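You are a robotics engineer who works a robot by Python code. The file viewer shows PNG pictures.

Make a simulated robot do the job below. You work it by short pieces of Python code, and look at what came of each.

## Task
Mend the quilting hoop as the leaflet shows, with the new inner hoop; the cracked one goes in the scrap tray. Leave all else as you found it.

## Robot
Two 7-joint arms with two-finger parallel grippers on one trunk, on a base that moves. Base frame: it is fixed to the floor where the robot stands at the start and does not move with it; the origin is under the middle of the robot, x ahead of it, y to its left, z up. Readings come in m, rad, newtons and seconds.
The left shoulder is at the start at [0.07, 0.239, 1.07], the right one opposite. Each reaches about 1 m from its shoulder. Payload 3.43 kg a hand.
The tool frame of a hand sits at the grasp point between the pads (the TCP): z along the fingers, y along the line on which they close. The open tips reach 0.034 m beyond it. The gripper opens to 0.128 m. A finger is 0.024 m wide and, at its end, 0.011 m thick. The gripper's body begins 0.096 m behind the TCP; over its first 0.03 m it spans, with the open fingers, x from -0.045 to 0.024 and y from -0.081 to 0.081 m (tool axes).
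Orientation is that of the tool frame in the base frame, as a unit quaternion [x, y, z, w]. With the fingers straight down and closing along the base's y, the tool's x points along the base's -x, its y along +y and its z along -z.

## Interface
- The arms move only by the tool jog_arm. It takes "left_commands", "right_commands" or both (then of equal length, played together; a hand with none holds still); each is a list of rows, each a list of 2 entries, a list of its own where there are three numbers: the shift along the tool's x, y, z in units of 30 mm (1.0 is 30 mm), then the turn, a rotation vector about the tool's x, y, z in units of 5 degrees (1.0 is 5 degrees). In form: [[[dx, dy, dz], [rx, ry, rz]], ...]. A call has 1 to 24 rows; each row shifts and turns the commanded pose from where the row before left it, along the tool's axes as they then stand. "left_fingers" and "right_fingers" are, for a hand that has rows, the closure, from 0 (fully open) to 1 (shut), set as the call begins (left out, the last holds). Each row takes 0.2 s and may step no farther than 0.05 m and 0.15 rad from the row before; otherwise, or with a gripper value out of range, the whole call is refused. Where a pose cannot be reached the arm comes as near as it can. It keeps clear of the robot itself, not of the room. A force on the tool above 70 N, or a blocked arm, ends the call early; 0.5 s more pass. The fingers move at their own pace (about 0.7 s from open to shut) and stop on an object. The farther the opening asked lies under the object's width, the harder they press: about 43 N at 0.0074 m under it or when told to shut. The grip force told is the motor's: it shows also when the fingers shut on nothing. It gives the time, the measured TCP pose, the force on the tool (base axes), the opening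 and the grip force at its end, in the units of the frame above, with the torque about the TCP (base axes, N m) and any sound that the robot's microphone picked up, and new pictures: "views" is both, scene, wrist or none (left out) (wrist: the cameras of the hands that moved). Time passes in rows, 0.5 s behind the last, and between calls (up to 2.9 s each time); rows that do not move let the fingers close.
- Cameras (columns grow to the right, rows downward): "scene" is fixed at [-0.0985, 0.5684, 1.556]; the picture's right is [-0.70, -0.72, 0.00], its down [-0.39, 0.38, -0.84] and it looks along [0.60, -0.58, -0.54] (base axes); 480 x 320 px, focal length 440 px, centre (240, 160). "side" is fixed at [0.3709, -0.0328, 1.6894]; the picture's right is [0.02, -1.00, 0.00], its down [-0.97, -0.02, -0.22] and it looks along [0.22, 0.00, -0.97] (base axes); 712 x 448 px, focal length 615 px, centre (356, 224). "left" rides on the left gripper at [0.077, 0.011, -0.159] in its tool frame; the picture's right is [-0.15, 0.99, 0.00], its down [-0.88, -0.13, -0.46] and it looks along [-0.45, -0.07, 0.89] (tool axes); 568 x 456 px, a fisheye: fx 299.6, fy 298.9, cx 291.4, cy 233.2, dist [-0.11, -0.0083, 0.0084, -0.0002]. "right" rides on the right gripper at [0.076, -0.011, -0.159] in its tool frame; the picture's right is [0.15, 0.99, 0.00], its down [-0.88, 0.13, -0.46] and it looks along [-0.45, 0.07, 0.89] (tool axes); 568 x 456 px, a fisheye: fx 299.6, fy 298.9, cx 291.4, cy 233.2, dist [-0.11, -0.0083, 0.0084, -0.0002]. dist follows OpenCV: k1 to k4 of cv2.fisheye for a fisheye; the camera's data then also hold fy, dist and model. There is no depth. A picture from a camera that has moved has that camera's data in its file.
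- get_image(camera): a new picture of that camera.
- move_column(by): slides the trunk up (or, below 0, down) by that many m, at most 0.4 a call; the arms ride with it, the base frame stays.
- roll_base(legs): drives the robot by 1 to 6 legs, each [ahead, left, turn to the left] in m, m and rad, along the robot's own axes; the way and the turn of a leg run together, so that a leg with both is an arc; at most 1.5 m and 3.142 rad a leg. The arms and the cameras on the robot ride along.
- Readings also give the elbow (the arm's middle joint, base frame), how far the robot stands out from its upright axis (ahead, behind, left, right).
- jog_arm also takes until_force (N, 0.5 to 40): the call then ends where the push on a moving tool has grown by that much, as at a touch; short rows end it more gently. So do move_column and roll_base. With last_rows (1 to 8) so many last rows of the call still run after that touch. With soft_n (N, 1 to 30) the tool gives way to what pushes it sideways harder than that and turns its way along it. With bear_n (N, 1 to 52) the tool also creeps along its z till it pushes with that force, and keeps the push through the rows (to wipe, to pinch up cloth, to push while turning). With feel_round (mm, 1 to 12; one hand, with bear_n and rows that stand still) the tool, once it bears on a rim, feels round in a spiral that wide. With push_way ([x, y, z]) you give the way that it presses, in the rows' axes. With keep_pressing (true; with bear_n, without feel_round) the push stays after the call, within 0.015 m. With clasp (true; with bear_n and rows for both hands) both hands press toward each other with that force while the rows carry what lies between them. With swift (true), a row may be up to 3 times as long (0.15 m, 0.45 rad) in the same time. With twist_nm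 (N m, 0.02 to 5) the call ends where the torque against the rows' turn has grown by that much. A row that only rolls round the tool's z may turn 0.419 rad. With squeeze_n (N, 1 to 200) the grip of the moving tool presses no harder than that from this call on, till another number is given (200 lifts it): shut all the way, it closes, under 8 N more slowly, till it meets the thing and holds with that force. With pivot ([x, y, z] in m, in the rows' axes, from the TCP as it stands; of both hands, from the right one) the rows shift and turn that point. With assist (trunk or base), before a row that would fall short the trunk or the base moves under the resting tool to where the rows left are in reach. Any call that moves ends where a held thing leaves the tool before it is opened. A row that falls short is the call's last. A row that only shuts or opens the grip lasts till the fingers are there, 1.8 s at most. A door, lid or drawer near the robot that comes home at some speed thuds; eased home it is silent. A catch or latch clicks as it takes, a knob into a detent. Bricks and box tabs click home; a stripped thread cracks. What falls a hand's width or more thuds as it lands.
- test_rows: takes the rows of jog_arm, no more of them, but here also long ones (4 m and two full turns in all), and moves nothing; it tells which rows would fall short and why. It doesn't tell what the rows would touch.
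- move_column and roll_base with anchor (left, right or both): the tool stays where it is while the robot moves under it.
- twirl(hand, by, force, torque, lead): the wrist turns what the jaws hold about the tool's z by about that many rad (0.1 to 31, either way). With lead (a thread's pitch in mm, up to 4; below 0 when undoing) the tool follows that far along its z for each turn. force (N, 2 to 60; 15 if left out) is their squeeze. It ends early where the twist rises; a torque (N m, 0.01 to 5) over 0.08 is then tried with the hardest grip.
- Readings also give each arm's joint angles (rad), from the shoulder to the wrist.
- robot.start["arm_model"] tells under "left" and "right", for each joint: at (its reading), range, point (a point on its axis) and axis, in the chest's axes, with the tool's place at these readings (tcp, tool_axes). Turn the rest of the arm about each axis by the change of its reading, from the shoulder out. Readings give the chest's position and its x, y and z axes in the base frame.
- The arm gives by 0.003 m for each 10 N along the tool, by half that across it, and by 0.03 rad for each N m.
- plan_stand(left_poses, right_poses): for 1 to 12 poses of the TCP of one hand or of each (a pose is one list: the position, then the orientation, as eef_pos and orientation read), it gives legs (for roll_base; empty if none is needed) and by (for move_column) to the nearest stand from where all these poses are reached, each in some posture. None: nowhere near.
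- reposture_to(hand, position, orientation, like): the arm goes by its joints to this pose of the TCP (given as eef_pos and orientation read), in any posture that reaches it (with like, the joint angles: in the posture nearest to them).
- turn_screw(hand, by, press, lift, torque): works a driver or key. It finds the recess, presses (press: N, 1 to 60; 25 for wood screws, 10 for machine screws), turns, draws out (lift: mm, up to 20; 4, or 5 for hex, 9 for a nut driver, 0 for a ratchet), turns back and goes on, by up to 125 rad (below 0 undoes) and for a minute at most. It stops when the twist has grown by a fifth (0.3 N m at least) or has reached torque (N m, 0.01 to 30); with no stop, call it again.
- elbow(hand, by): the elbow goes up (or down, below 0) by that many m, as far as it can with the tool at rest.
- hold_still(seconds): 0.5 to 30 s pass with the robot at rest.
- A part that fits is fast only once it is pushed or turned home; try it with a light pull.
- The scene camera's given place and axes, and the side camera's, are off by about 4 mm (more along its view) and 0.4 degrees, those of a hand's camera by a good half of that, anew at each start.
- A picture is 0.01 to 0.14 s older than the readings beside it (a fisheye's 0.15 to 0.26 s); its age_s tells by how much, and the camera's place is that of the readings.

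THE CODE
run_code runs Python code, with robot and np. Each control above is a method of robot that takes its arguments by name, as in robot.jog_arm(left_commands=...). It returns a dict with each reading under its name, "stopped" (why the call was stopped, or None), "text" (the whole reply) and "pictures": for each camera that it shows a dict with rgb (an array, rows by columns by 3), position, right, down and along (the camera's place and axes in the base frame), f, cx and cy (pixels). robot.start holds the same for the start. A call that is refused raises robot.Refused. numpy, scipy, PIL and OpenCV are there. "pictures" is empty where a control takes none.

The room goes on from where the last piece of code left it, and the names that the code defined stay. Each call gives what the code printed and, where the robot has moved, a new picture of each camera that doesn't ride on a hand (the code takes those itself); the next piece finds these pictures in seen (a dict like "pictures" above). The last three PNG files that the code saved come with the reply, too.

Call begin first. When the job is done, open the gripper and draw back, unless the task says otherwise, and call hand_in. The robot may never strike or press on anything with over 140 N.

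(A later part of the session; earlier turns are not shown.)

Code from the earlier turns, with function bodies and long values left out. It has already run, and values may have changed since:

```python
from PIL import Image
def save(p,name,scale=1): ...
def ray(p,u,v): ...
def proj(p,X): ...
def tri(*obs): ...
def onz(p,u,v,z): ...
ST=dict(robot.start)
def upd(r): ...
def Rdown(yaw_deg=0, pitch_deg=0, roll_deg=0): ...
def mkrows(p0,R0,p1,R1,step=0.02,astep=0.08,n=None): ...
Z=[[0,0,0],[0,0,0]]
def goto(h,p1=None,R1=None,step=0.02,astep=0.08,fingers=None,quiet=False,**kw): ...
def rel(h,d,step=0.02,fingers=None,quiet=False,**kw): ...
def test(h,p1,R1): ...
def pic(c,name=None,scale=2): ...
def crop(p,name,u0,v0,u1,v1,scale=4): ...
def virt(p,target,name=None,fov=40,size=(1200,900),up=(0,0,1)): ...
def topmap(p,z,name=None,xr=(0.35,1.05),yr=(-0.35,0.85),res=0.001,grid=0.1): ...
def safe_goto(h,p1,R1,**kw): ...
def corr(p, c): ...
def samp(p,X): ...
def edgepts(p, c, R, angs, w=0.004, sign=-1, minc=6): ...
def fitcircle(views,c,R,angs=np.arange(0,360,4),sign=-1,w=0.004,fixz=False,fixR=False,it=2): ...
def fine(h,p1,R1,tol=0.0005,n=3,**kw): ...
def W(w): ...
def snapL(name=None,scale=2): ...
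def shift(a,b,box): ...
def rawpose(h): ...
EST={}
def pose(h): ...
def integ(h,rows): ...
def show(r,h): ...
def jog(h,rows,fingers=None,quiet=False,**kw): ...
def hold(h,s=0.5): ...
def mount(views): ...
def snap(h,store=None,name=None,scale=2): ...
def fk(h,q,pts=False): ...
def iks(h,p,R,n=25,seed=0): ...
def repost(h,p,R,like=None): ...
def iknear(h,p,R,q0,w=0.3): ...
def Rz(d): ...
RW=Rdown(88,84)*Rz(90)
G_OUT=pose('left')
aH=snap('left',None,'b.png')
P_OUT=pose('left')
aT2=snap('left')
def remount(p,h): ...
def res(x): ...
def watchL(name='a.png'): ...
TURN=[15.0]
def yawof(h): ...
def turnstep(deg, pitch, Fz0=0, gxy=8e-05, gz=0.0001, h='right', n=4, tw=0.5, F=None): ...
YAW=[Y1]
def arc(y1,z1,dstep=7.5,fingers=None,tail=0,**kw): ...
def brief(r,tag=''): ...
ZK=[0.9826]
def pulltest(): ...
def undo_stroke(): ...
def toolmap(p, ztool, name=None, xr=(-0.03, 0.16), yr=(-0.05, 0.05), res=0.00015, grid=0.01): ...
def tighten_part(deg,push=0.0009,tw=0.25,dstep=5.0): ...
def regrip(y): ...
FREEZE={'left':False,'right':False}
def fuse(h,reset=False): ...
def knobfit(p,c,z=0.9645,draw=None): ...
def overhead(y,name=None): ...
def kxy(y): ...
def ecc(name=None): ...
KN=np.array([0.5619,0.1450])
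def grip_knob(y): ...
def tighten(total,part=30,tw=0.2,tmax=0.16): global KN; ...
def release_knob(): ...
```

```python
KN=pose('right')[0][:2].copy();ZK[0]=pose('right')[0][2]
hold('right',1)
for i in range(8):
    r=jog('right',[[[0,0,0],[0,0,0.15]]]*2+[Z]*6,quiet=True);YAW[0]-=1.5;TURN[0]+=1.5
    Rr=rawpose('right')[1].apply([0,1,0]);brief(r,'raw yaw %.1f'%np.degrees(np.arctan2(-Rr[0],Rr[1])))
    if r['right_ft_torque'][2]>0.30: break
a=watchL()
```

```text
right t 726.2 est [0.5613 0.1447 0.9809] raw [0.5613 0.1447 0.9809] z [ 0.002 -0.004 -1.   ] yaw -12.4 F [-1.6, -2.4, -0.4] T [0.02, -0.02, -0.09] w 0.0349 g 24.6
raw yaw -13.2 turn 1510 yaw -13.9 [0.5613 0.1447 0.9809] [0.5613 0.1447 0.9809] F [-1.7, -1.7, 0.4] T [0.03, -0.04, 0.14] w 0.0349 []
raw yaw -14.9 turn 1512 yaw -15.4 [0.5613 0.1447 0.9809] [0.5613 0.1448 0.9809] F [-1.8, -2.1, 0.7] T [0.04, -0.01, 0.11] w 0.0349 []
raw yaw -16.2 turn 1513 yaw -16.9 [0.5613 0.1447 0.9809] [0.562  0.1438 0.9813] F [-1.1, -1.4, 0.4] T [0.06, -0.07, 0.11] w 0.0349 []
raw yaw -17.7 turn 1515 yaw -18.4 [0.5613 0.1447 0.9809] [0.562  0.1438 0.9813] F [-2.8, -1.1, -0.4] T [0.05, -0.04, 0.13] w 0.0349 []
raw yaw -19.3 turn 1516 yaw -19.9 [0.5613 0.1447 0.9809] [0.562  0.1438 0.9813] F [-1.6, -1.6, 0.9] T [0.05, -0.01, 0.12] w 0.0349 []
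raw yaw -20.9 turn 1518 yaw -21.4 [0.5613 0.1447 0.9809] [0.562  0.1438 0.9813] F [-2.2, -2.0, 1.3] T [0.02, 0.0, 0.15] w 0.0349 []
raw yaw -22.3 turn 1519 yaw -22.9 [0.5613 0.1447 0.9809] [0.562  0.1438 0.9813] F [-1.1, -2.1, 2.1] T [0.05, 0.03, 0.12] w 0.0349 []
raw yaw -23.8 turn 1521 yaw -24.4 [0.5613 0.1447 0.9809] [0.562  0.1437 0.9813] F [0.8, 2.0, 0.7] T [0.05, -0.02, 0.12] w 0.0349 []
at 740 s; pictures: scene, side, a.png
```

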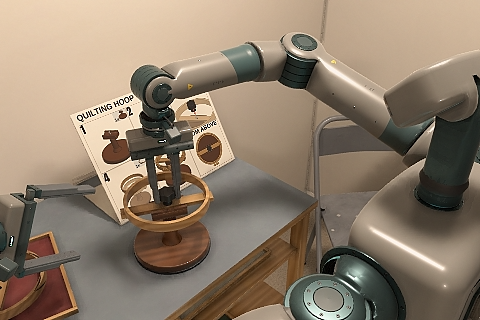

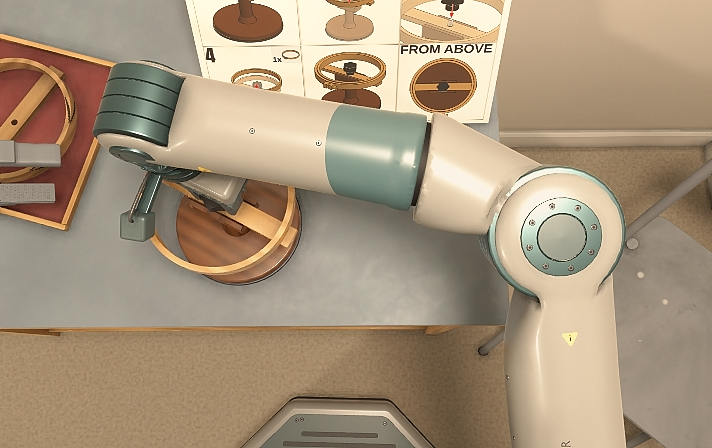

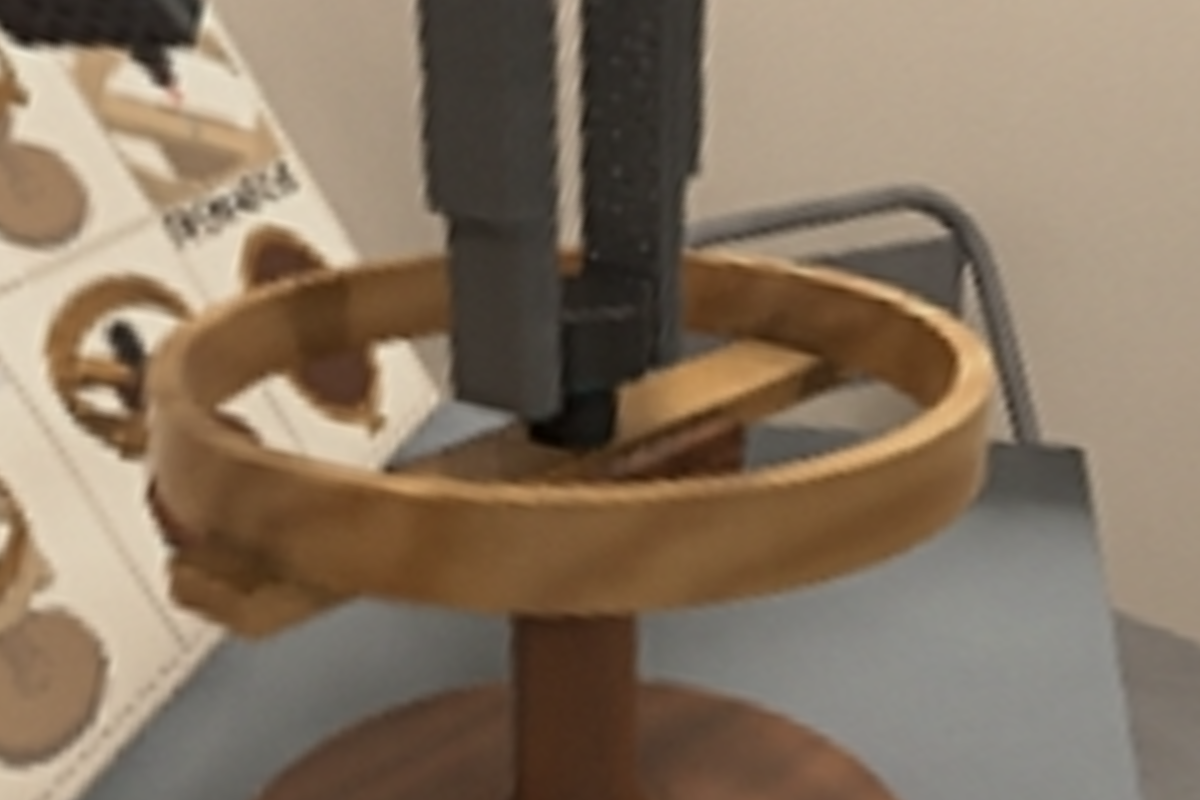

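```python
for i in range(14):
    r=jog('right',[[[0,0,0],[0,0,0.2]]]*3+[Z]*5,quiet=True);YAW[0]-=3;TURN[0]+=3
    Rr=rawpose('right')[1].apply([0,1,0]);brief(r,'raw yaw %.1f'%np.degrees(np.arctan2(-Rr[0],Rr[1])))
    if r['right_ft_torque'][2]>0.27 or np.abs(r['right_force']).max()>7: break
a=watchL()
```

```text
raw yaw -26.6 turn 1524 yaw -27.4 [0.5613 0.1447 0.9809] [0.562  0.1437 0.9813] F [1.6, 1.4, -0.1] T [0.04, -0.03, 0.15] w 0.0349 []
raw yaw -29.7 turn 1527 yaw -30.4 [0.5613 0.1447 0.9809] [0.562  0.1437 0.9813] F [0.1, 1.3, -0.4] T [0.04, -0.03, 0.21] w 0.0349 []
raw yaw -32.4 turn 1530 yaw -33.4 [0.5613 0.1447 0.9809] [0.562  0.1438 0.9813] F [-2.4, -1.8, -0.2] T [0.03, -0.03, 0.18] w 0.0349 []
raw yaw -35.7 turn 1533 yaw -36.4 [0.5613 0.1447 0.9809] [0.562  0.1438 0.9813] F [-2.9, -1.0, 0.2] T [0.05, -0.05, 0.17] w 0.0349 []
raw yaw -38.5 turn 1536 yaw -39.4 [0.5613 0.1447 0.9809] [0.562  0.1438 0.9813] F [-2.1, -0.7, -0.2] T [0.05, -0.02, 0.15] w 0.0349 []
raw yaw -41.7 turn 1539 yaw -42.4 [0.5613 0.1447 0.9809] [0.5621 0.1438 0.9813] F [-1.6, -1.2, 0.1] T [0.07, -0.03, 0.18] w 0.0349 []
raw yaw -44.4 turn 1542 yaw -45.4 [0.5613 0.1447 0.9809] [0.5621 0.1438 0.9813] F [-2.0, -1.5, -0.7] T [0.05, 0.02, 0.18] w 0.0349 []
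raw yaw -47.6 turn 1545 yaw -48.4 [0.5613 0.1447 0.9809] [0.5621 0.1438 0.9812] F [-2.5, -1.4, 0.2] T [0.03, -0.04, 0.18] w 0.0349 []
raw yaw -50.4 turn 1548 yaw -51.4 [0.5613 0.1447 0.9809] [0.5621 0.1438 0.9812] F [-2.4, -1.8, -0.1] T [0.02, -0.02, 0.21] w 0.0349 []
raw yaw -53.2 turn 1551 yaw -54.4 [0.5613 0.1447 0.9809] [0.5621 0.1438 0.9812] F [-2.0, -1.3, -0.4] T [0.04, -0.09, 0.26] w 0.0349 []
raw yaw -56.5 turn 1554 yaw -57.4 [0.5613 0.1447 0.9809] [0.5621 0.1438 0.9812] F [-1.5, -2.1, -0.6] T [0.06, -0.02, 0.27] w 0.0349 []
raw yaw -59.4 turn 1557 yaw -60.4 [0.5613 0.1447 0.9809] [0.5621 0.1438 0.9812] F [0.9, 1.3, 0.6] T [0.02, -0.07, 0.22] w 0.0349 []
raw yaw -62.3 turn 1560 yaw -63.4 [0.5613 0.1447 0.9809] [0.5621 0.1438 0.9812] F [0.7, 1.7, 0.3] T [0.04, -0.03, 0.21] w 0.0349 []
raw yaw -65.6 turn 1563 yaw -66.4 [0.5613 0.1447 0.9809] [0.5621 0.1438 0.9812] F [1.8, 2.1, 0.3] T [0.04, -0.05, 0.24] w 0.0349 []
at 765 s; pictures: scene, side, a.png
```

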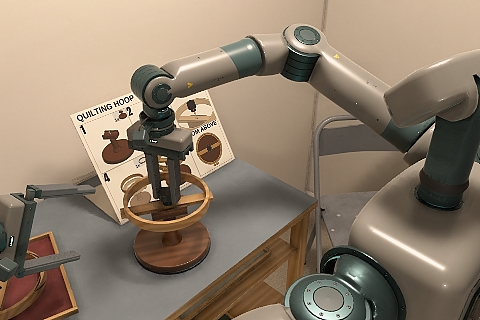

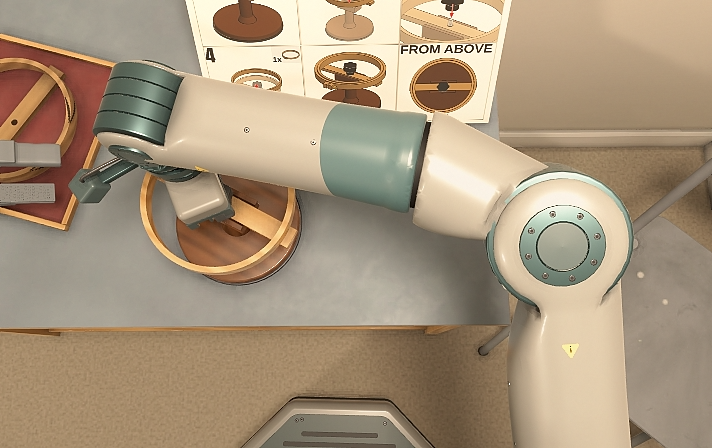

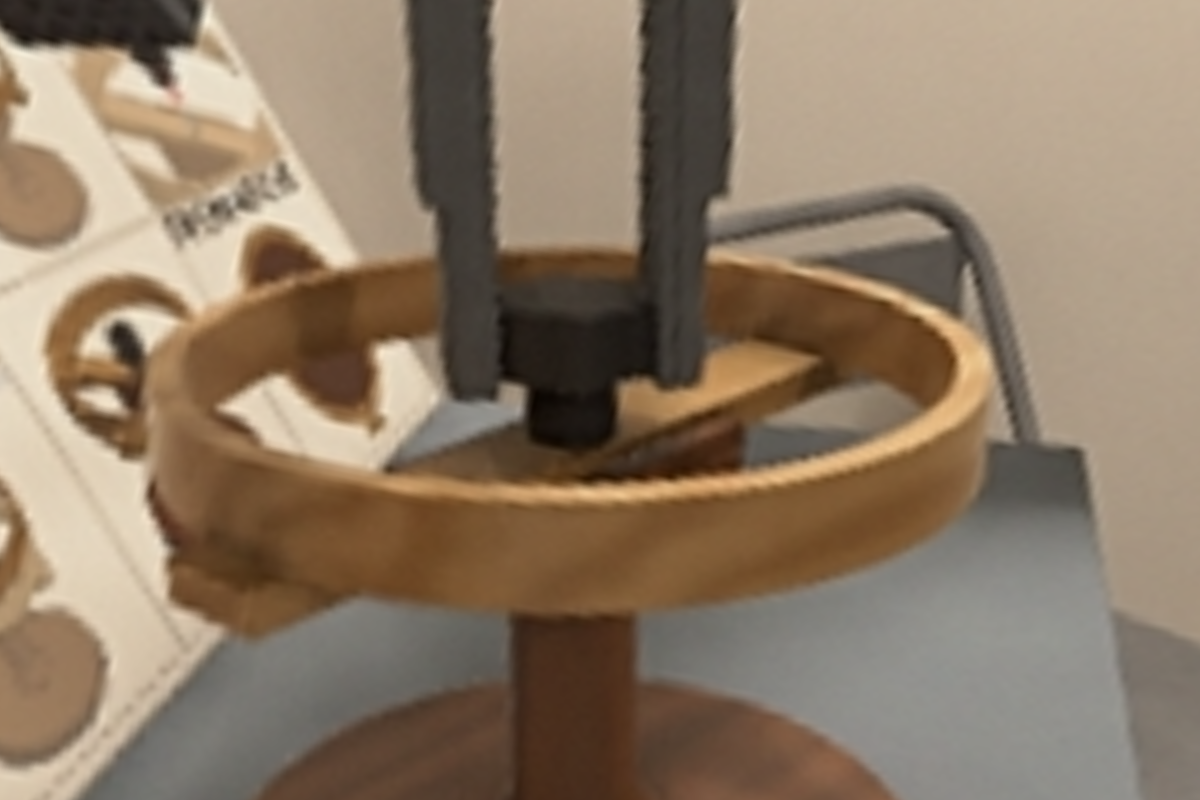

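```python
jog('right',[[[0,0,0],[0,0,-0.1]]]+[Z]*4,fingers=1.0,squeeze_n=200,quiet=True);YAW[0]+=0.5
hold('right',1)
z0=pose('right')[0][2]
for i in range(9):
    p,R=pose('right')
    r=jog('right',mkrows(p,R,p+[0,0,0.0015],R,n=2)+[Z]*5,quiet=True);brief(r)
    if r['right_force'][2]<-28 or r['stopped']: break
    if r['right_eef_pos'][2]>0.9812+0.004: break
a=snap('left');virt(a,[*KN,0.87],'a.png',fov=50,size=(1100,1000));
```

```text
right t 766.7 est [0.5613 0.1447 0.9809] raw [0.562  0.1437 0.9812] z [ 0.002 -0.004 -1.   ] yaw -65.9 F [2.5, 3.9, 0.4] T [-0.01, -0.03, 0.04] w 0.0348 g 42.1
 turn 1563 yaw -65.9 [0.5613 0.1447 0.9824] [0.562  0.1437 0.9812] F [0.6, 2.0, -1.9] T [0.06, -0.05, -0.01] w 0.0348 []
 turn 1563 yaw -65.9 [0.5613 0.1447 0.9839] [0.562  0.1437 0.9812] F [3.2, 0.0, -5.5] T [0.04, -0.08, 0.04] w 0.0348 []
 turn 1563 yaw -65.9 [0.5613 0.1447 0.9854] [0.5617 0.144  0.9814] F [1.0, -0.7, -14.9] T [0.02, -0.1, -0.11] w 0.0348 []
 turn 1563 yaw -65.9 [0.5613 0.1447 0.9869] [0.5625 0.1446 0.9828] F [0.3, 0.4, -16.2] T [0.01, 0.0, -0.02] w 0.0348 []
 turn 1563 yaw -65.9 [0.5613 0.1447 0.9884] [0.5625 0.145  0.9826] F [0.0, -0.1, -16.9] T [-0.02, 0.0, 0.03] w 0.0348 []
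 turn 1563 yaw -65.9 [0.5613 0.1447 0.9899] [0.563  0.1442 0.9837] F [-1.1, 0.3, -17.6] T [0.0, -0.02, -0.01] w 0.0348 []
 turn 1563 yaw -65.9 [0.5613 0.1447 0.9914] [0.5611 0.146  0.9844] F [-0.1, 0.7, -16.5] T [0.03, 0.01, -0.03] w 0.0348 []
 turn 1563 yaw -65.9 [0.5613 0.1447 0.9929] [0.5619 0.1438 0.9873] F [0.4, -0.3, -17.6] T [0.01, -0.04, 0.0] w 0.0348 []
at 779 s; pictures: scene, side, a.png
```

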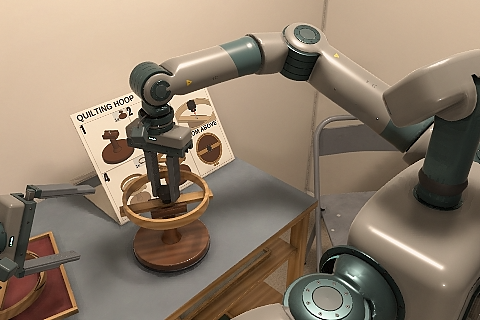

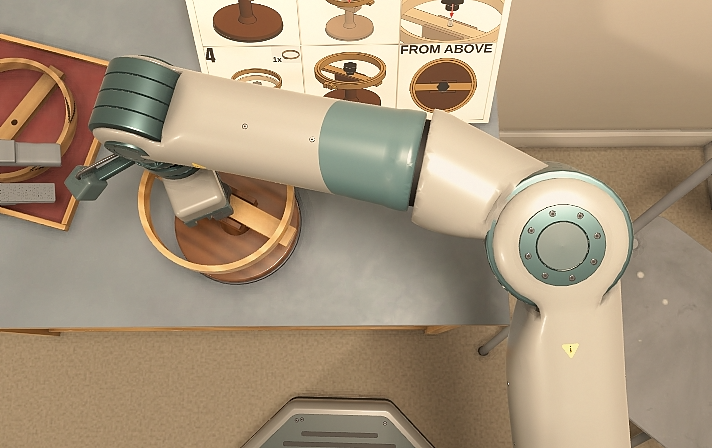

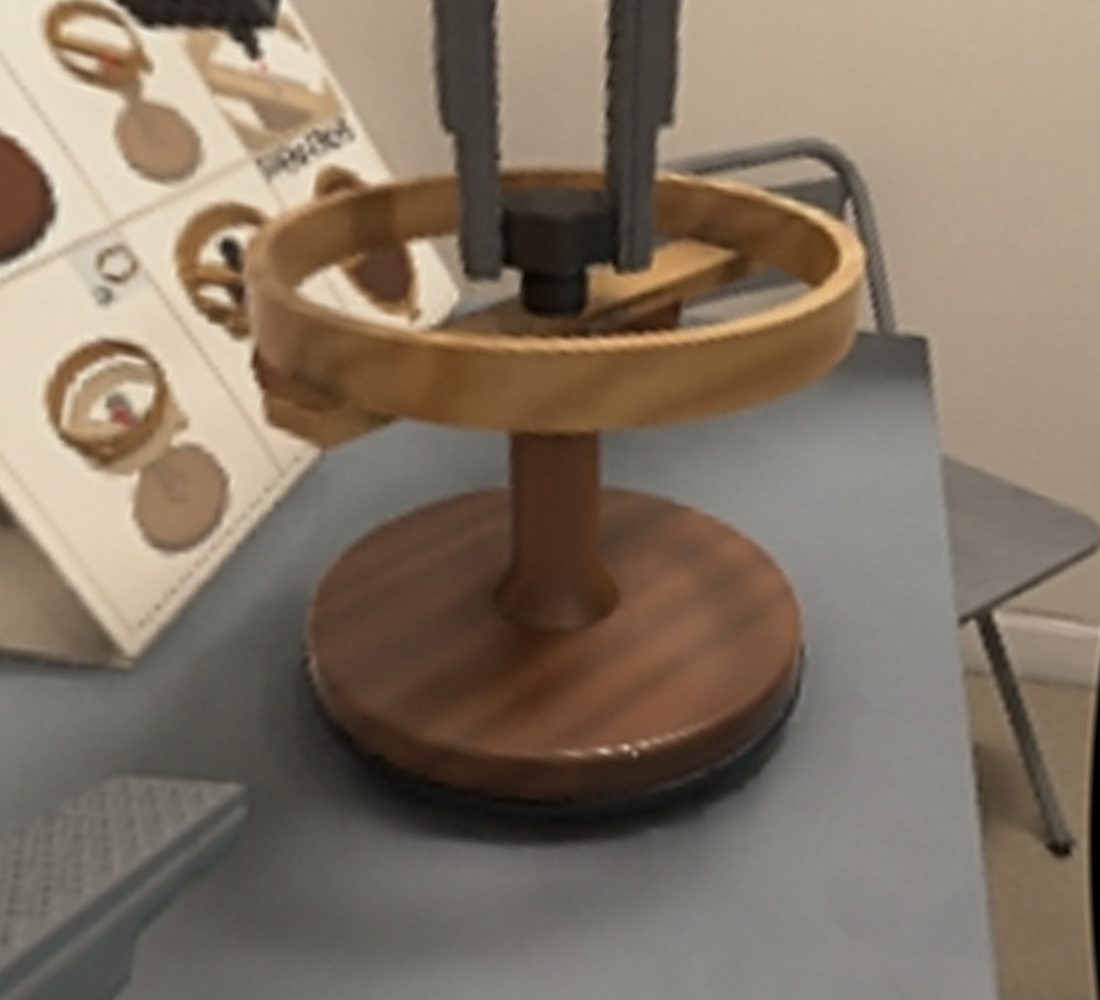

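```python
p,R=pose('right');d=np.array([0.5558-0.5620,0.1321-0.1458,0])
R1=Rz(26.2)*R
r=jog('right',mkrows(p,R,p+d,R1,n=20)+[Z]*4);YAW[0]+=26.2
for i in range(12):
    p,R=pose('right')
    r=jog('right',mkrows(p,R,p-[0,0,0.0013],R,n=2)+[Z]*4,quiet=True);brief(r)
    if r['right_force'][2]>-1.5 or r['stopped']: break
KN=pose('right')[0][:2].copy();ZK[0]=pose('right')[0][2]
a=watchL()
```

```text
right t 784.6 est [0.5551 0.131  0.9929] raw [0.5557 0.1299 0.9916] z [ 0.003 -0.003 -1.   ] yaw -39.7 F [-0.4, -0.1, -16.9] T [0.01, -0.02, 0.02] w 0.0348 g 41.6
 turn 1563 yaw -39.7 [0.5551 0.131  0.9916] [0.5544 0.132  0.9903] F [0.4, -0.2, -17.0] T [0.02, 0.0, -0.03] w 0.0348 []
 turn 1563 yaw -39.7 [0.5551 0.131  0.9903] [0.5569 0.1303 0.9907] F [-1.0, -0.3, -15.8] T [0.0, 0.0, -0.03] w 0.0348 []
 turn 1563 yaw -39.7 [0.5551 0.131  0.989 ] [0.5558 0.1308 0.9883] F [0.2, 0.4, -16.9] T [0.0, 0.04, -0.01] w 0.0348 []
 turn 1563 yaw -39.7 [0.5551 0.131  0.9877] [0.5562 0.1307 0.9882] F [0.3, -0.2, -17.9] T [-0.01, -0.02, 0.01] w 0.0348 []
 turn 1563 yaw -39.7 [0.5551 0.131  0.9864] [0.555  0.1308 0.9867] F [-0.3, 0.2, -17.6] T [0.02, 0.02, 0.02] w 0.0348 []
 turn 1563 yaw -39.7 [0.5551 0.131  0.9851] [0.5557 0.1302 0.987 ] F [0.6, -0.5, -16.4] T [-0.01, 0.0, -0.01] w 0.0348 []
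 turn 1563 yaw -39.7 [0.5551 0.131  0.9838] [0.555  0.1307 0.9845] F [0.0, -0.3, -17.4] T [0.0, -0.03, -0.01] w 0.0348 []
 turn 1563 yaw -39.7 [0.5551 0.131  0.9825] [0.5556 0.1301 0.9831] F [0.5, -0.5, -16.4] T [0.0, 0.0, -0.01] w 0.0348 []
 turn 1563 yaw -39.7 [0.5551 0.131  0.9812] [0.5554 0.1305 0.9824] F [0.8, 0.2, -16.9] T [0.02, -0.01, 0.0] w 0.0348 []
 turn 1563 yaw -39.7 [0.5551 0.131  0.9799] [0.5554 0.1304 0.982 ] F [-0.9, 0.8, -15.7] T [0.03, -0.05, 0.01] w 0.0348 []
 turn 1563 yaw -39.7 [0.5551 0.131  0.9786] [0.5551 0.1305 0.9819] F [2.1, -1.2, -11.9] T [0.0, -0.02, 0.01] w 0.0348 []
 turn 1563 yaw -39.7 [0.5551 0.131  0.9773] [0.5551 0.1305 0.9819] F [2.2, -1.2, -9.6] T [-0.02, 0.0, 0.01] w 0.0348 []
at 801 s; pictures: scene, side, a.png
```

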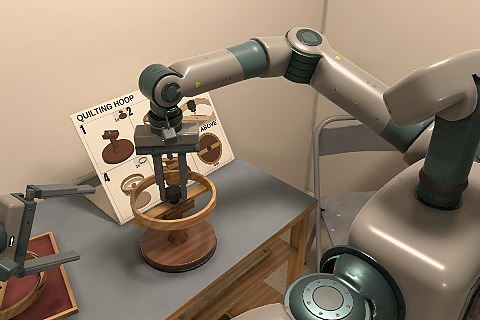

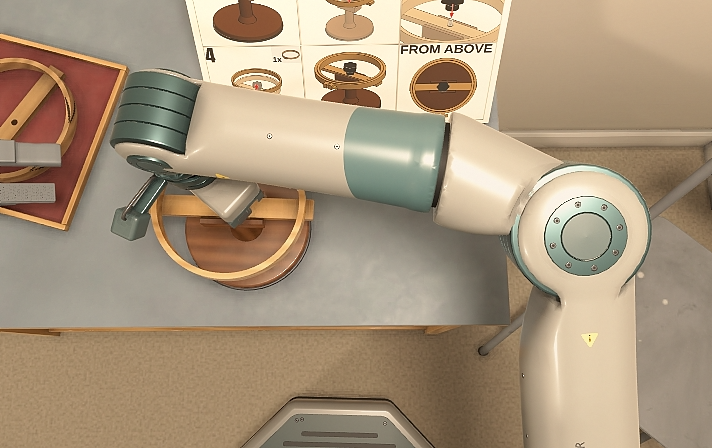

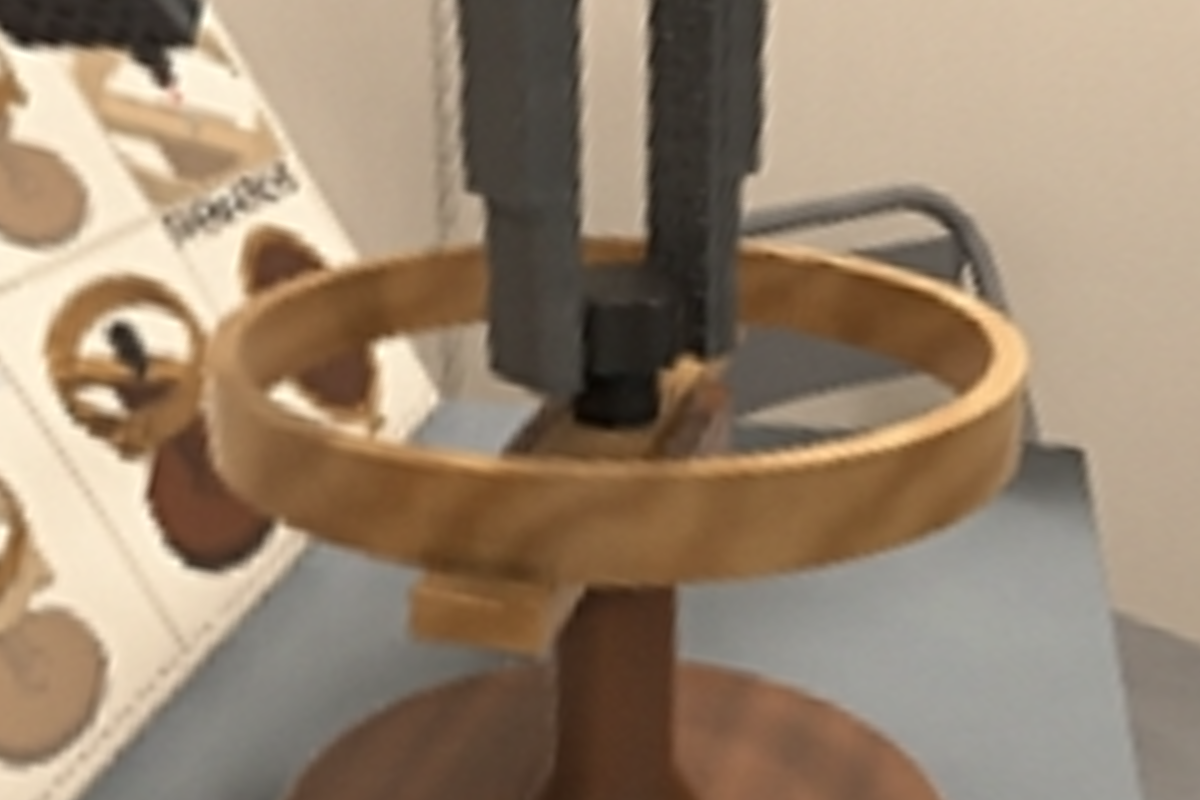

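```python
for i in range(5):
    p,R=pose('right')
    r=jog('right',mkrows(p,R,p-[0,0,0.001],R,n=2)+[Z]*4,quiet=True);brief(r)
    if r['right_force'][2]>-2.5 or r['stopped']: break
for i in range(2):
    r=jog('right',[[[0,0,0],[0,0,0.15]]]*2+[Z]*6,quiet=True);YAW[0]-=1.5;brief(r,'check')
jog('right',[[[0,0,0],[0,0,-0.1]]]+[Z]*2,quiet=True)
jog('right',[Z]*3,fingers=W(0.06))
rel('right',[0,0,0.05],step=0.006)
FREEZE['right']=False;EST['right']['v']=9.
safe_goto('right',[0.585,0.125,1.05],Rdown(0),fingers=0.0);YAW[0]=0
b=snap('right',None,'b.png')
print(fitcircle([b],[0.555,0.131,0.956],0.0953,w=0.005,fixz=True,it=3),knobfit(b,[0.555,0.131]))
topmap(b,0.934,'c.png',xr=(0.44,0.67),yr=(0.02,0.25),res=0.00023,grid=0.01);
```

```text
turn 1563 yaw -39.7 [0.5551 0.131  0.9763] [0.5551 0.1305 0.9819] F [2.3, -1.9, -7.2] T [-0.02, -0.02, 0.04] w 0.0348 []
 turn 1563 yaw -39.7 [0.5551 0.131  0.9753] [0.5551 0.1305 0.9819] F [1.9, 1.0, 0.5] T [0.01, 0.0, 0.0] w 0.0348 []
check turn 1563 yaw -41.2 [0.5551 0.131  0.9753] [0.5551 0.1305 0.9819] F [3.0, 0.0, -1.3] T [0.08, -0.01, 0.24] w 0.0348 []
check turn 1563 yaw -42.7 [0.5551 0.131  0.9753] [0.5551 0.1305 0.9819] F [1.2, 1.5, -2.7] T [0.04, -0.03, 0.22] w 0.0348 []
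right t 810.5 est [0.5551 0.131  0.9753] raw [0.5556 0.1301 0.9821] z [ 0.003 -0.003 -1.   ] yaw -42.2 F [0.9, -0.2, 0.1] T [-0.03, 0.0, 0.04] w 0.06 g 0.0
right t 812.6 est [0.5551 0.131  1.0253] raw [0.5546 0.1315 1.0259] z [ 0.003 -0.003 -1.   ] yaw -42.2 F [0.0, 0.4, 0.3] T [0.0, 0.08, 0.02] w 0.06 g 0.1
right t 815.1 est [0.5845 0.1243 1.0514] raw [0.5845 0.1242 1.0515] z [ 0.001  0.004 -1.   ] yaw 0.2 F [-0.2, -0.8, 0.0] T [0.02, 0.0, 0.03] w 0.1279 g 0.0
(array([0.5547, 0.1309, 0.956 , 0.095 ]), 82, 0.12) (array([0.5544, 0.1306]), np.float64(0.0191), np.float64(18.0), 0.41)
at 816 s; pictures: scene, side, b.png, c.png
```

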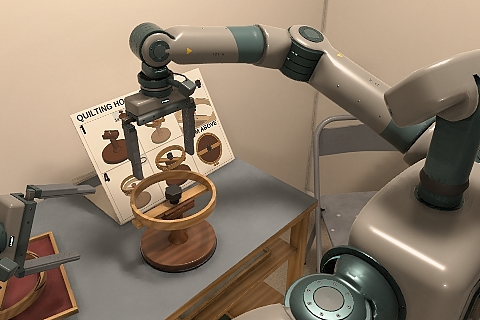

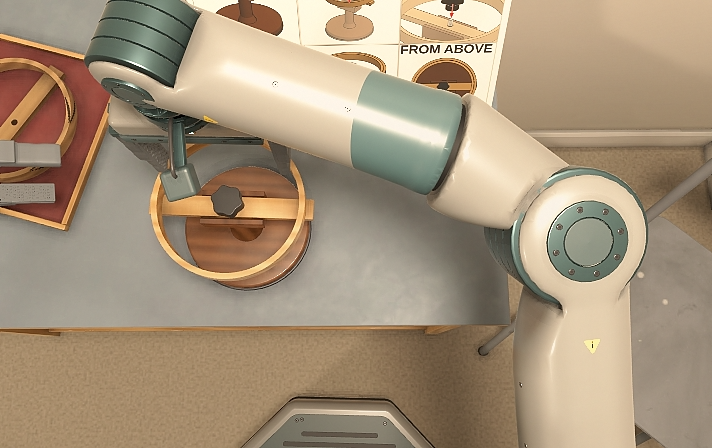

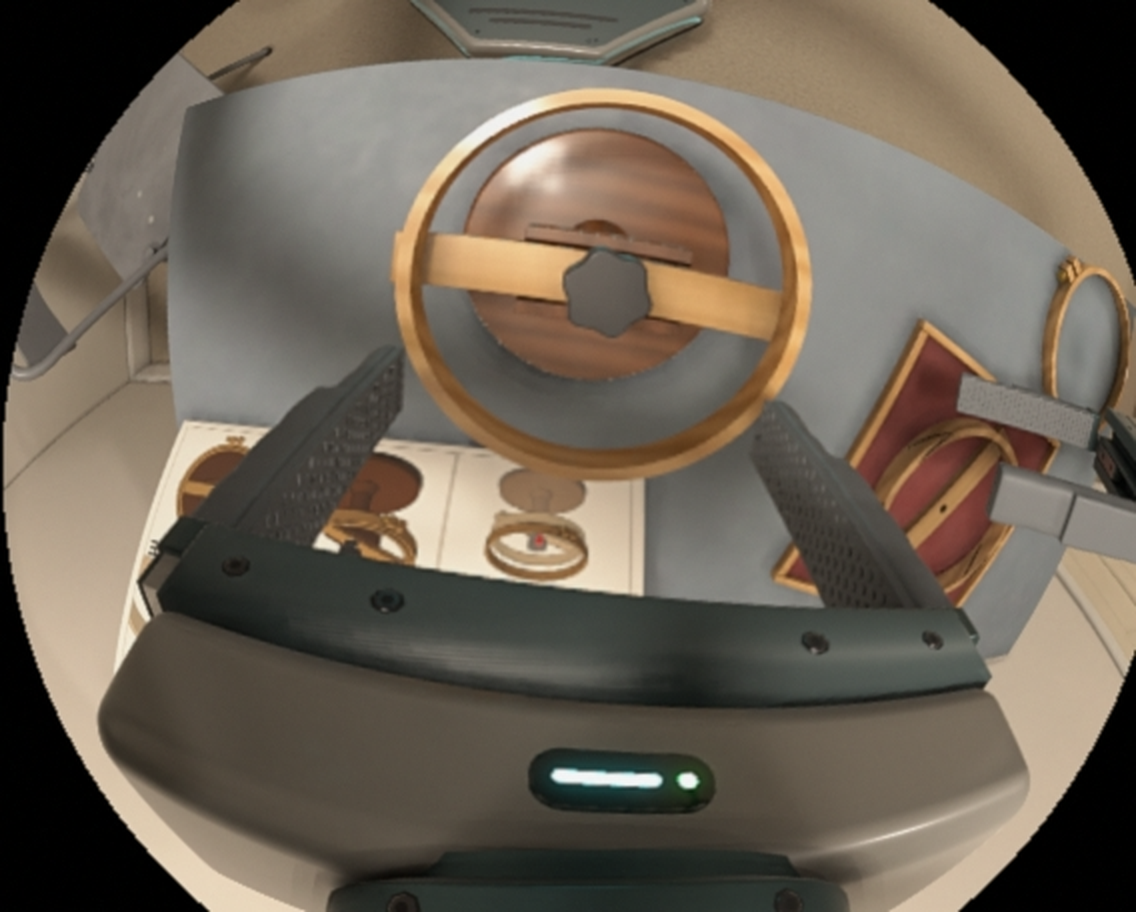

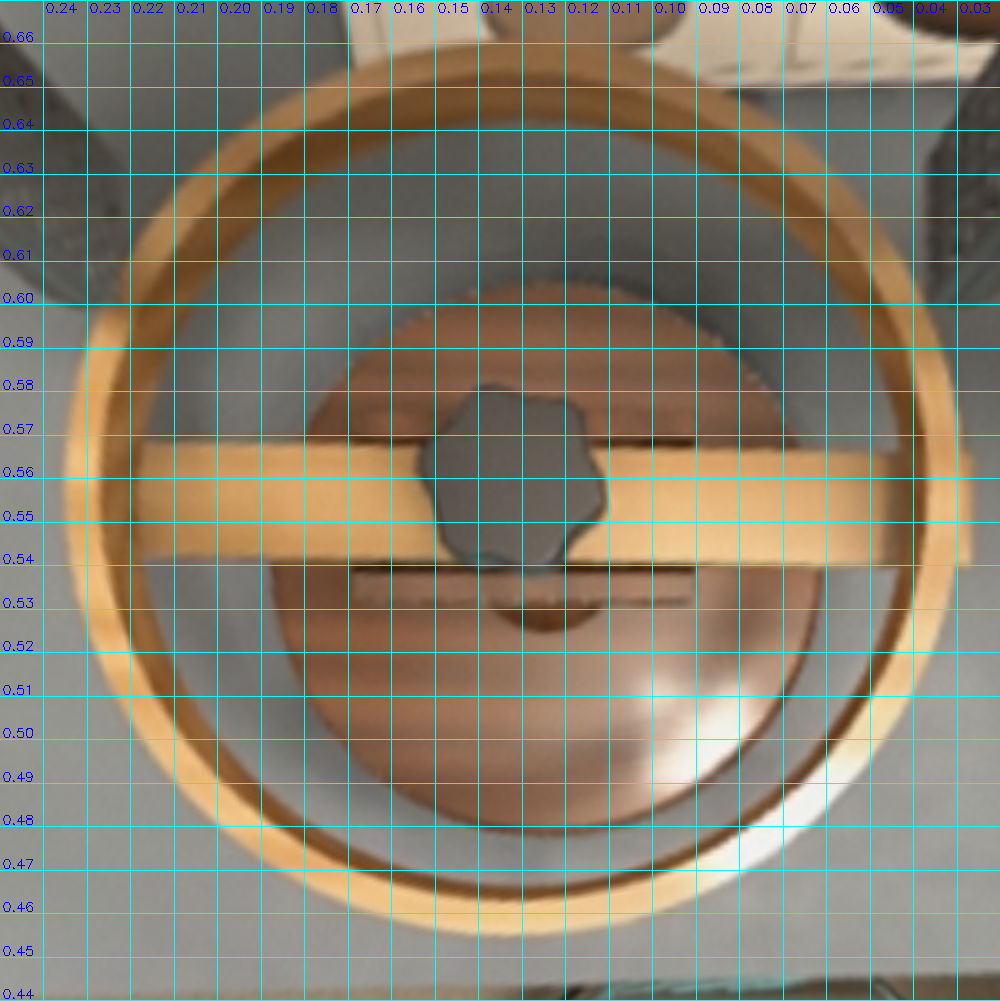

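```python
safe_goto('right',[0.55,-0.20,1.08],Rdown(0),quiet=True)
safe_goto('right',[0.57,-0.14,1.04],RW,quiet=True)
safe_goto('right',[0.59,-0.08,0.965],RW)
print(ST['right_joint angles'],ST['right_elbow'])
safe_goto('left',[0.54,0.42,1.06],Rdown(10),quiet=True)
safe_goto('left',[0.53,0.66,1.0],Rdown(50))
a=snap('left',None,'b.png')
print(fitcircle([a],[0.492,0.68,0.822],0.103,fixz=True,w=0.006,it=3))
print(P_OUT[0],G_OUT[0])
```

```text
right t 826.3 est [ 0.5901 -0.0797  0.9656] raw [ 0.5902 -0.0792  0.9668] z [ 0.035  0.994 -0.105] yaw -2.0 F [0.3, -0.2, 0.1] T [-0.03, -0.01, -0.01] w 0.1279 g 0.0
[1.1, 0.876, -1.093, 1.847, -0.639, 0.717, -2.74] [0.3409, -0.5514, 0.9417]
left t 833.2 est [0.5297 0.6594 1.0004] raw [0.5293 0.6585 1.0009] z [ 0.001 -0.    -1.   ] yaw 50.0 F [0.0, 0.0, 0.5] T [0.01, 0.01, 0.01] w 0.1281 g 0.1
(array([0.4923, 0.6817, 0.822 , 0.1023]), 82, 0.2)
[0.4171 0.5901 0.8356] [0.4385 0.1311 0.9699]
at 834 s; pictures: scene, side, b.png
```

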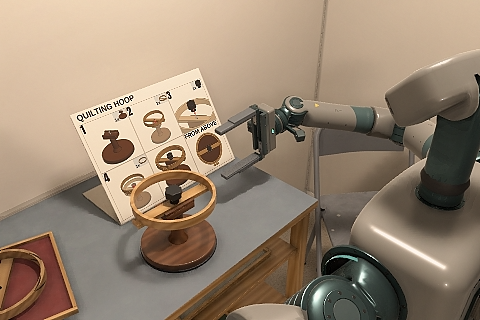

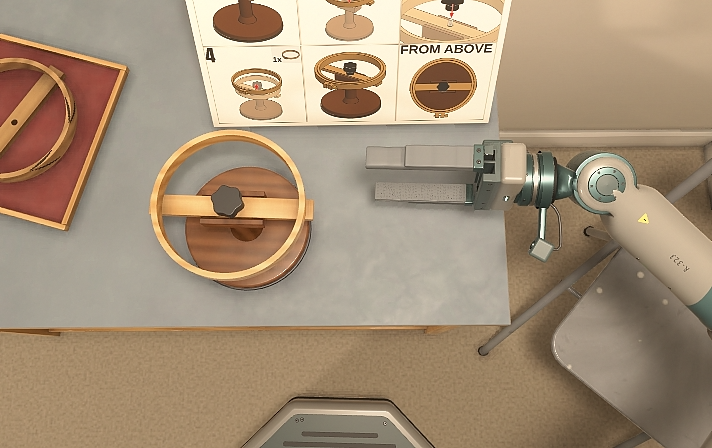

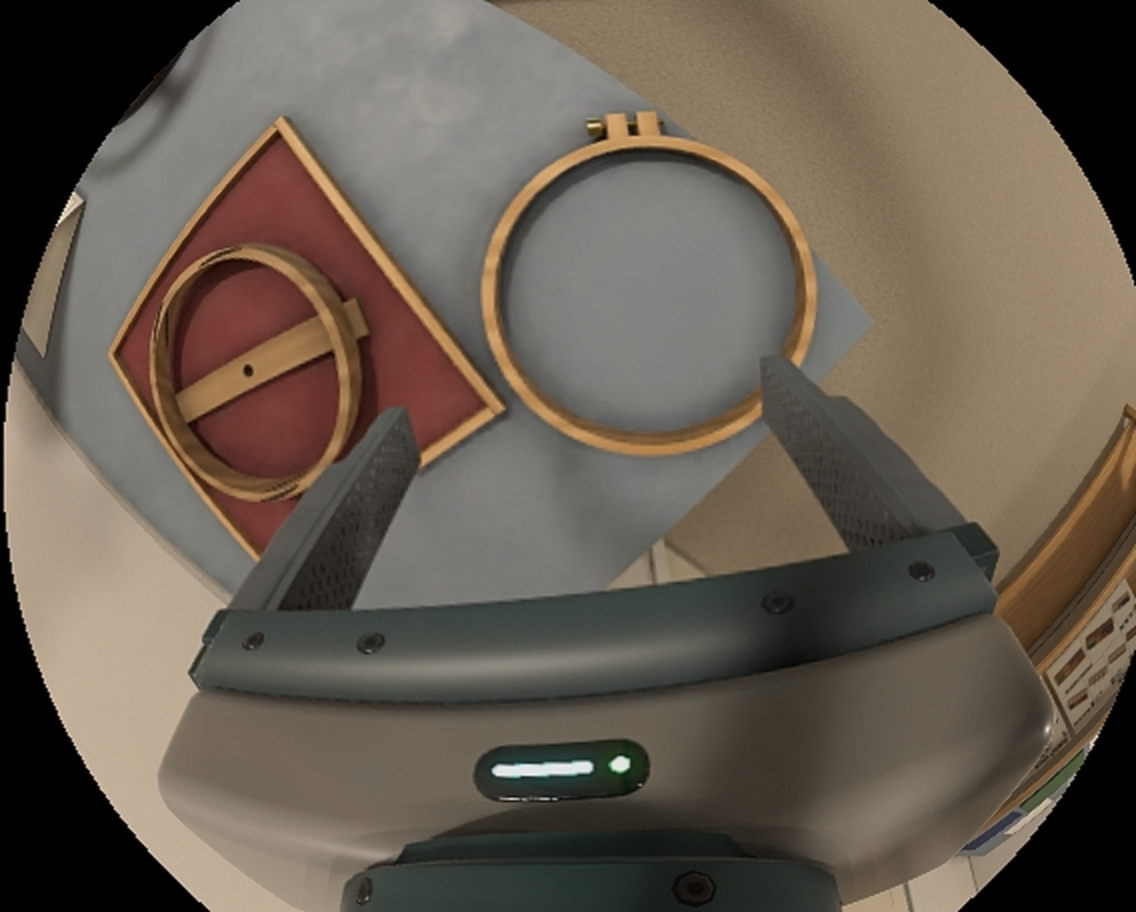

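```python
safe_goto('left',[0.4171,0.5905,0.90],Rdown(50),fingers=W(0.065),quiet=True)
goto('left',[0.4171,0.5905,0.865],Rdown(50),step=0.008,quiet=True)
a=snap('left')
o=fitcircle([a],[0.4921,0.6795,0.822],0.1023,angs=np.r_[190:215:1,245:270:1],fixz=True,fixR=True,w=0.004);print(o)
r=goto('left',[0.4171,0.5905,0.8370],Rdown(50),step=0.002,until_force=3)
a=snap('left')
print(shift(aT2,a,(262,195,330,245)))
A=np.concatenate([toolmap(x,0.016,None,xr=(-0.05,0.03),yr=(-0.05,0.05),res=0.00012) for x in (aT2,a)],1);Image.fromarray(A).save('a.png')
```

```text
(array([0.4917, 0.6793, 0.822 , 0.1023]), 18, 0.17)
left t 841.3 est [0.4171 0.5906 0.8367] raw [0.4169 0.5909 0.8359] z [ 0.  0. -1.] yaw 50.0 F [-0.5, 1.2, -0.5] T [-0.01, 0.04, 0.01] w 0.0644 g 0.1
[-1.2796  0.1175]
at 842 s; pictures: scene, side, a.png
```

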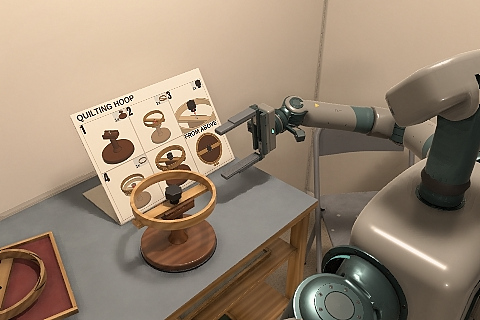

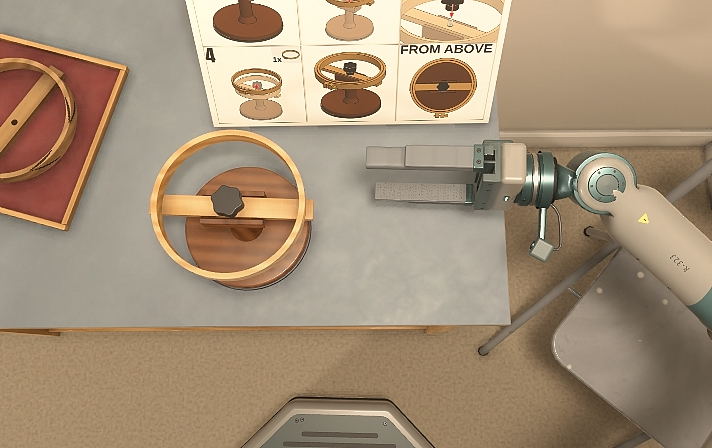

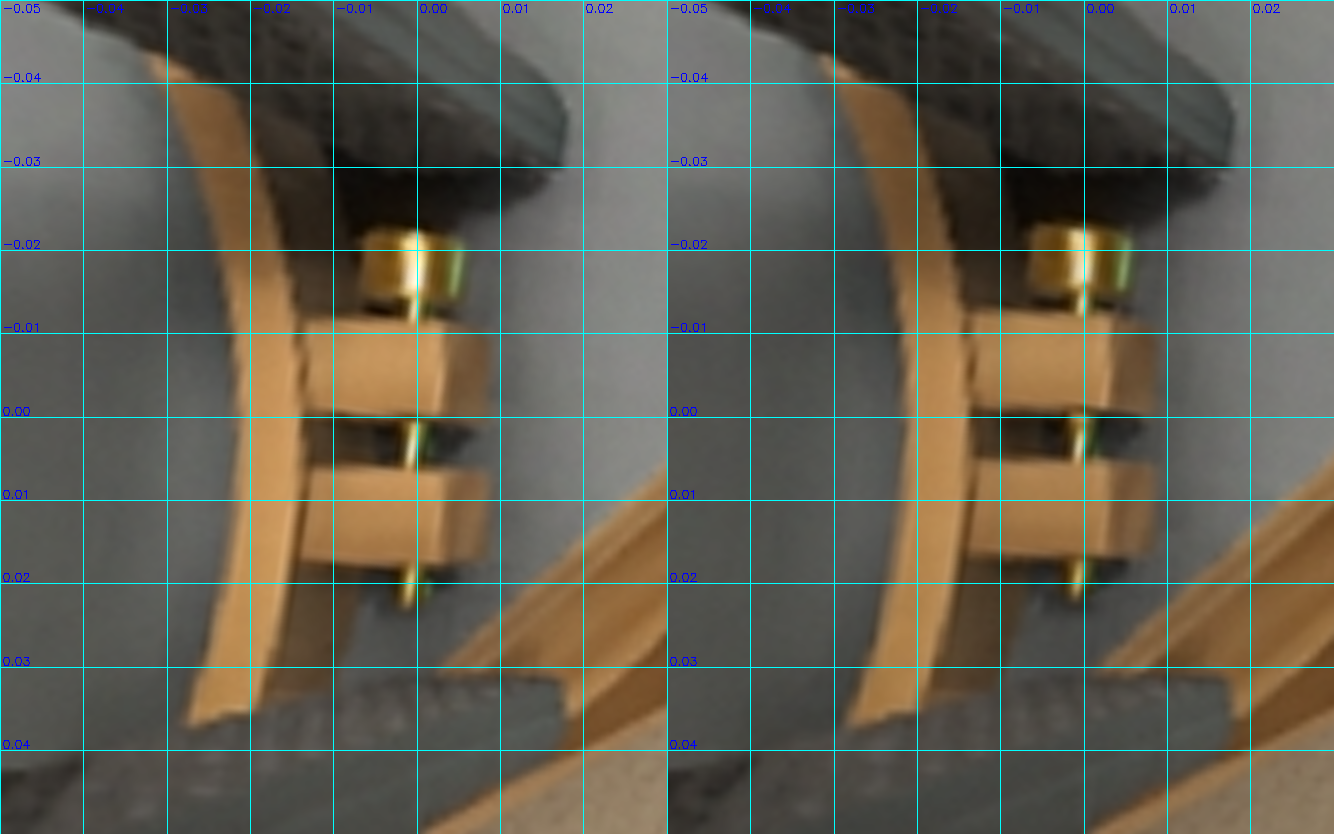

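```python
p,R=pose('left');goto('left',p+R.apply([0,-0.0008,0.0005]),Rdown(50),quiet=True)
FREEZE['left']=True
jog('left',[Z]*3,fingers=W(0.05),quiet=True)
jog('left',[Z]*6,fingers=1.0,squeeze_n=10)
jog('left',[Z]*5,fingers=1.0,squeeze_n=200)
r=rel('left',[0,0,0.012],step=0.002,until_force=5)
FREEZE['left']=False
rel('left',[0,0,0.07],step=0.008,quiet=True)
safe_goto('left',[0.42,0.42,1.03],Rdown(5),step=0.012,astep=0.05,quiet=True)
safe_goto('left',[0.4379,0.1295,1.031],Rdown(0),step=0.012)
a=snap('left');b=snap('right');virt(b,[0.54,0.133,0.96],'a.png',fov=48,size=(1400,800))
A=np.concatenate([toolmap(x,0.016,None,xr=(-0.05,0.03),yr=(-0.05,0.05),res=0.00012) for x in (aH,a)],1);Image.fromarray(A).save('b.png')
print(shift(aH,a,(262,195,330,245)))
```

```text
left t 845.1 est [0.4176 0.5898 0.8359] raw [0.4178 0.589  0.8347] z [ 0. -0. -1.] yaw 50.0 F [0.0, 0.4, -0.4] T [0.01, -0.04, 0.02] w 0.0456 g 8.4
left t 846.2 est [0.4176 0.5898 0.8359] raw [0.4186 0.5895 0.8352] z [ 0. -0. -1.] yaw 50.0 F [-0.5, -0.3, -0.3] T [0.08, 0.06, -0.03] w 0.045 g 41.5
left t 848.0 est [0.4176 0.5898 0.8479] raw [0.4178 0.5885 0.8472] z [ 0. -0. -1.] yaw 50.0 F [-0.1, -0.5, -1.1] T [-0.07, 0.05, 0.0] w 0.045 g 41.3
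left t 861.1 est [0.438  0.131  1.0304] raw [0.4381 0.1322 1.0299] z [ 0.  0. -1.] yaw 0.1 F [0.4, -0.9, -0.4] T [0.04, 0.09, 0.01] w 0.045 g 41.2
[-0.0448  0.4035]
at 862 s; pictures: scene, side, a.png, b.png
```

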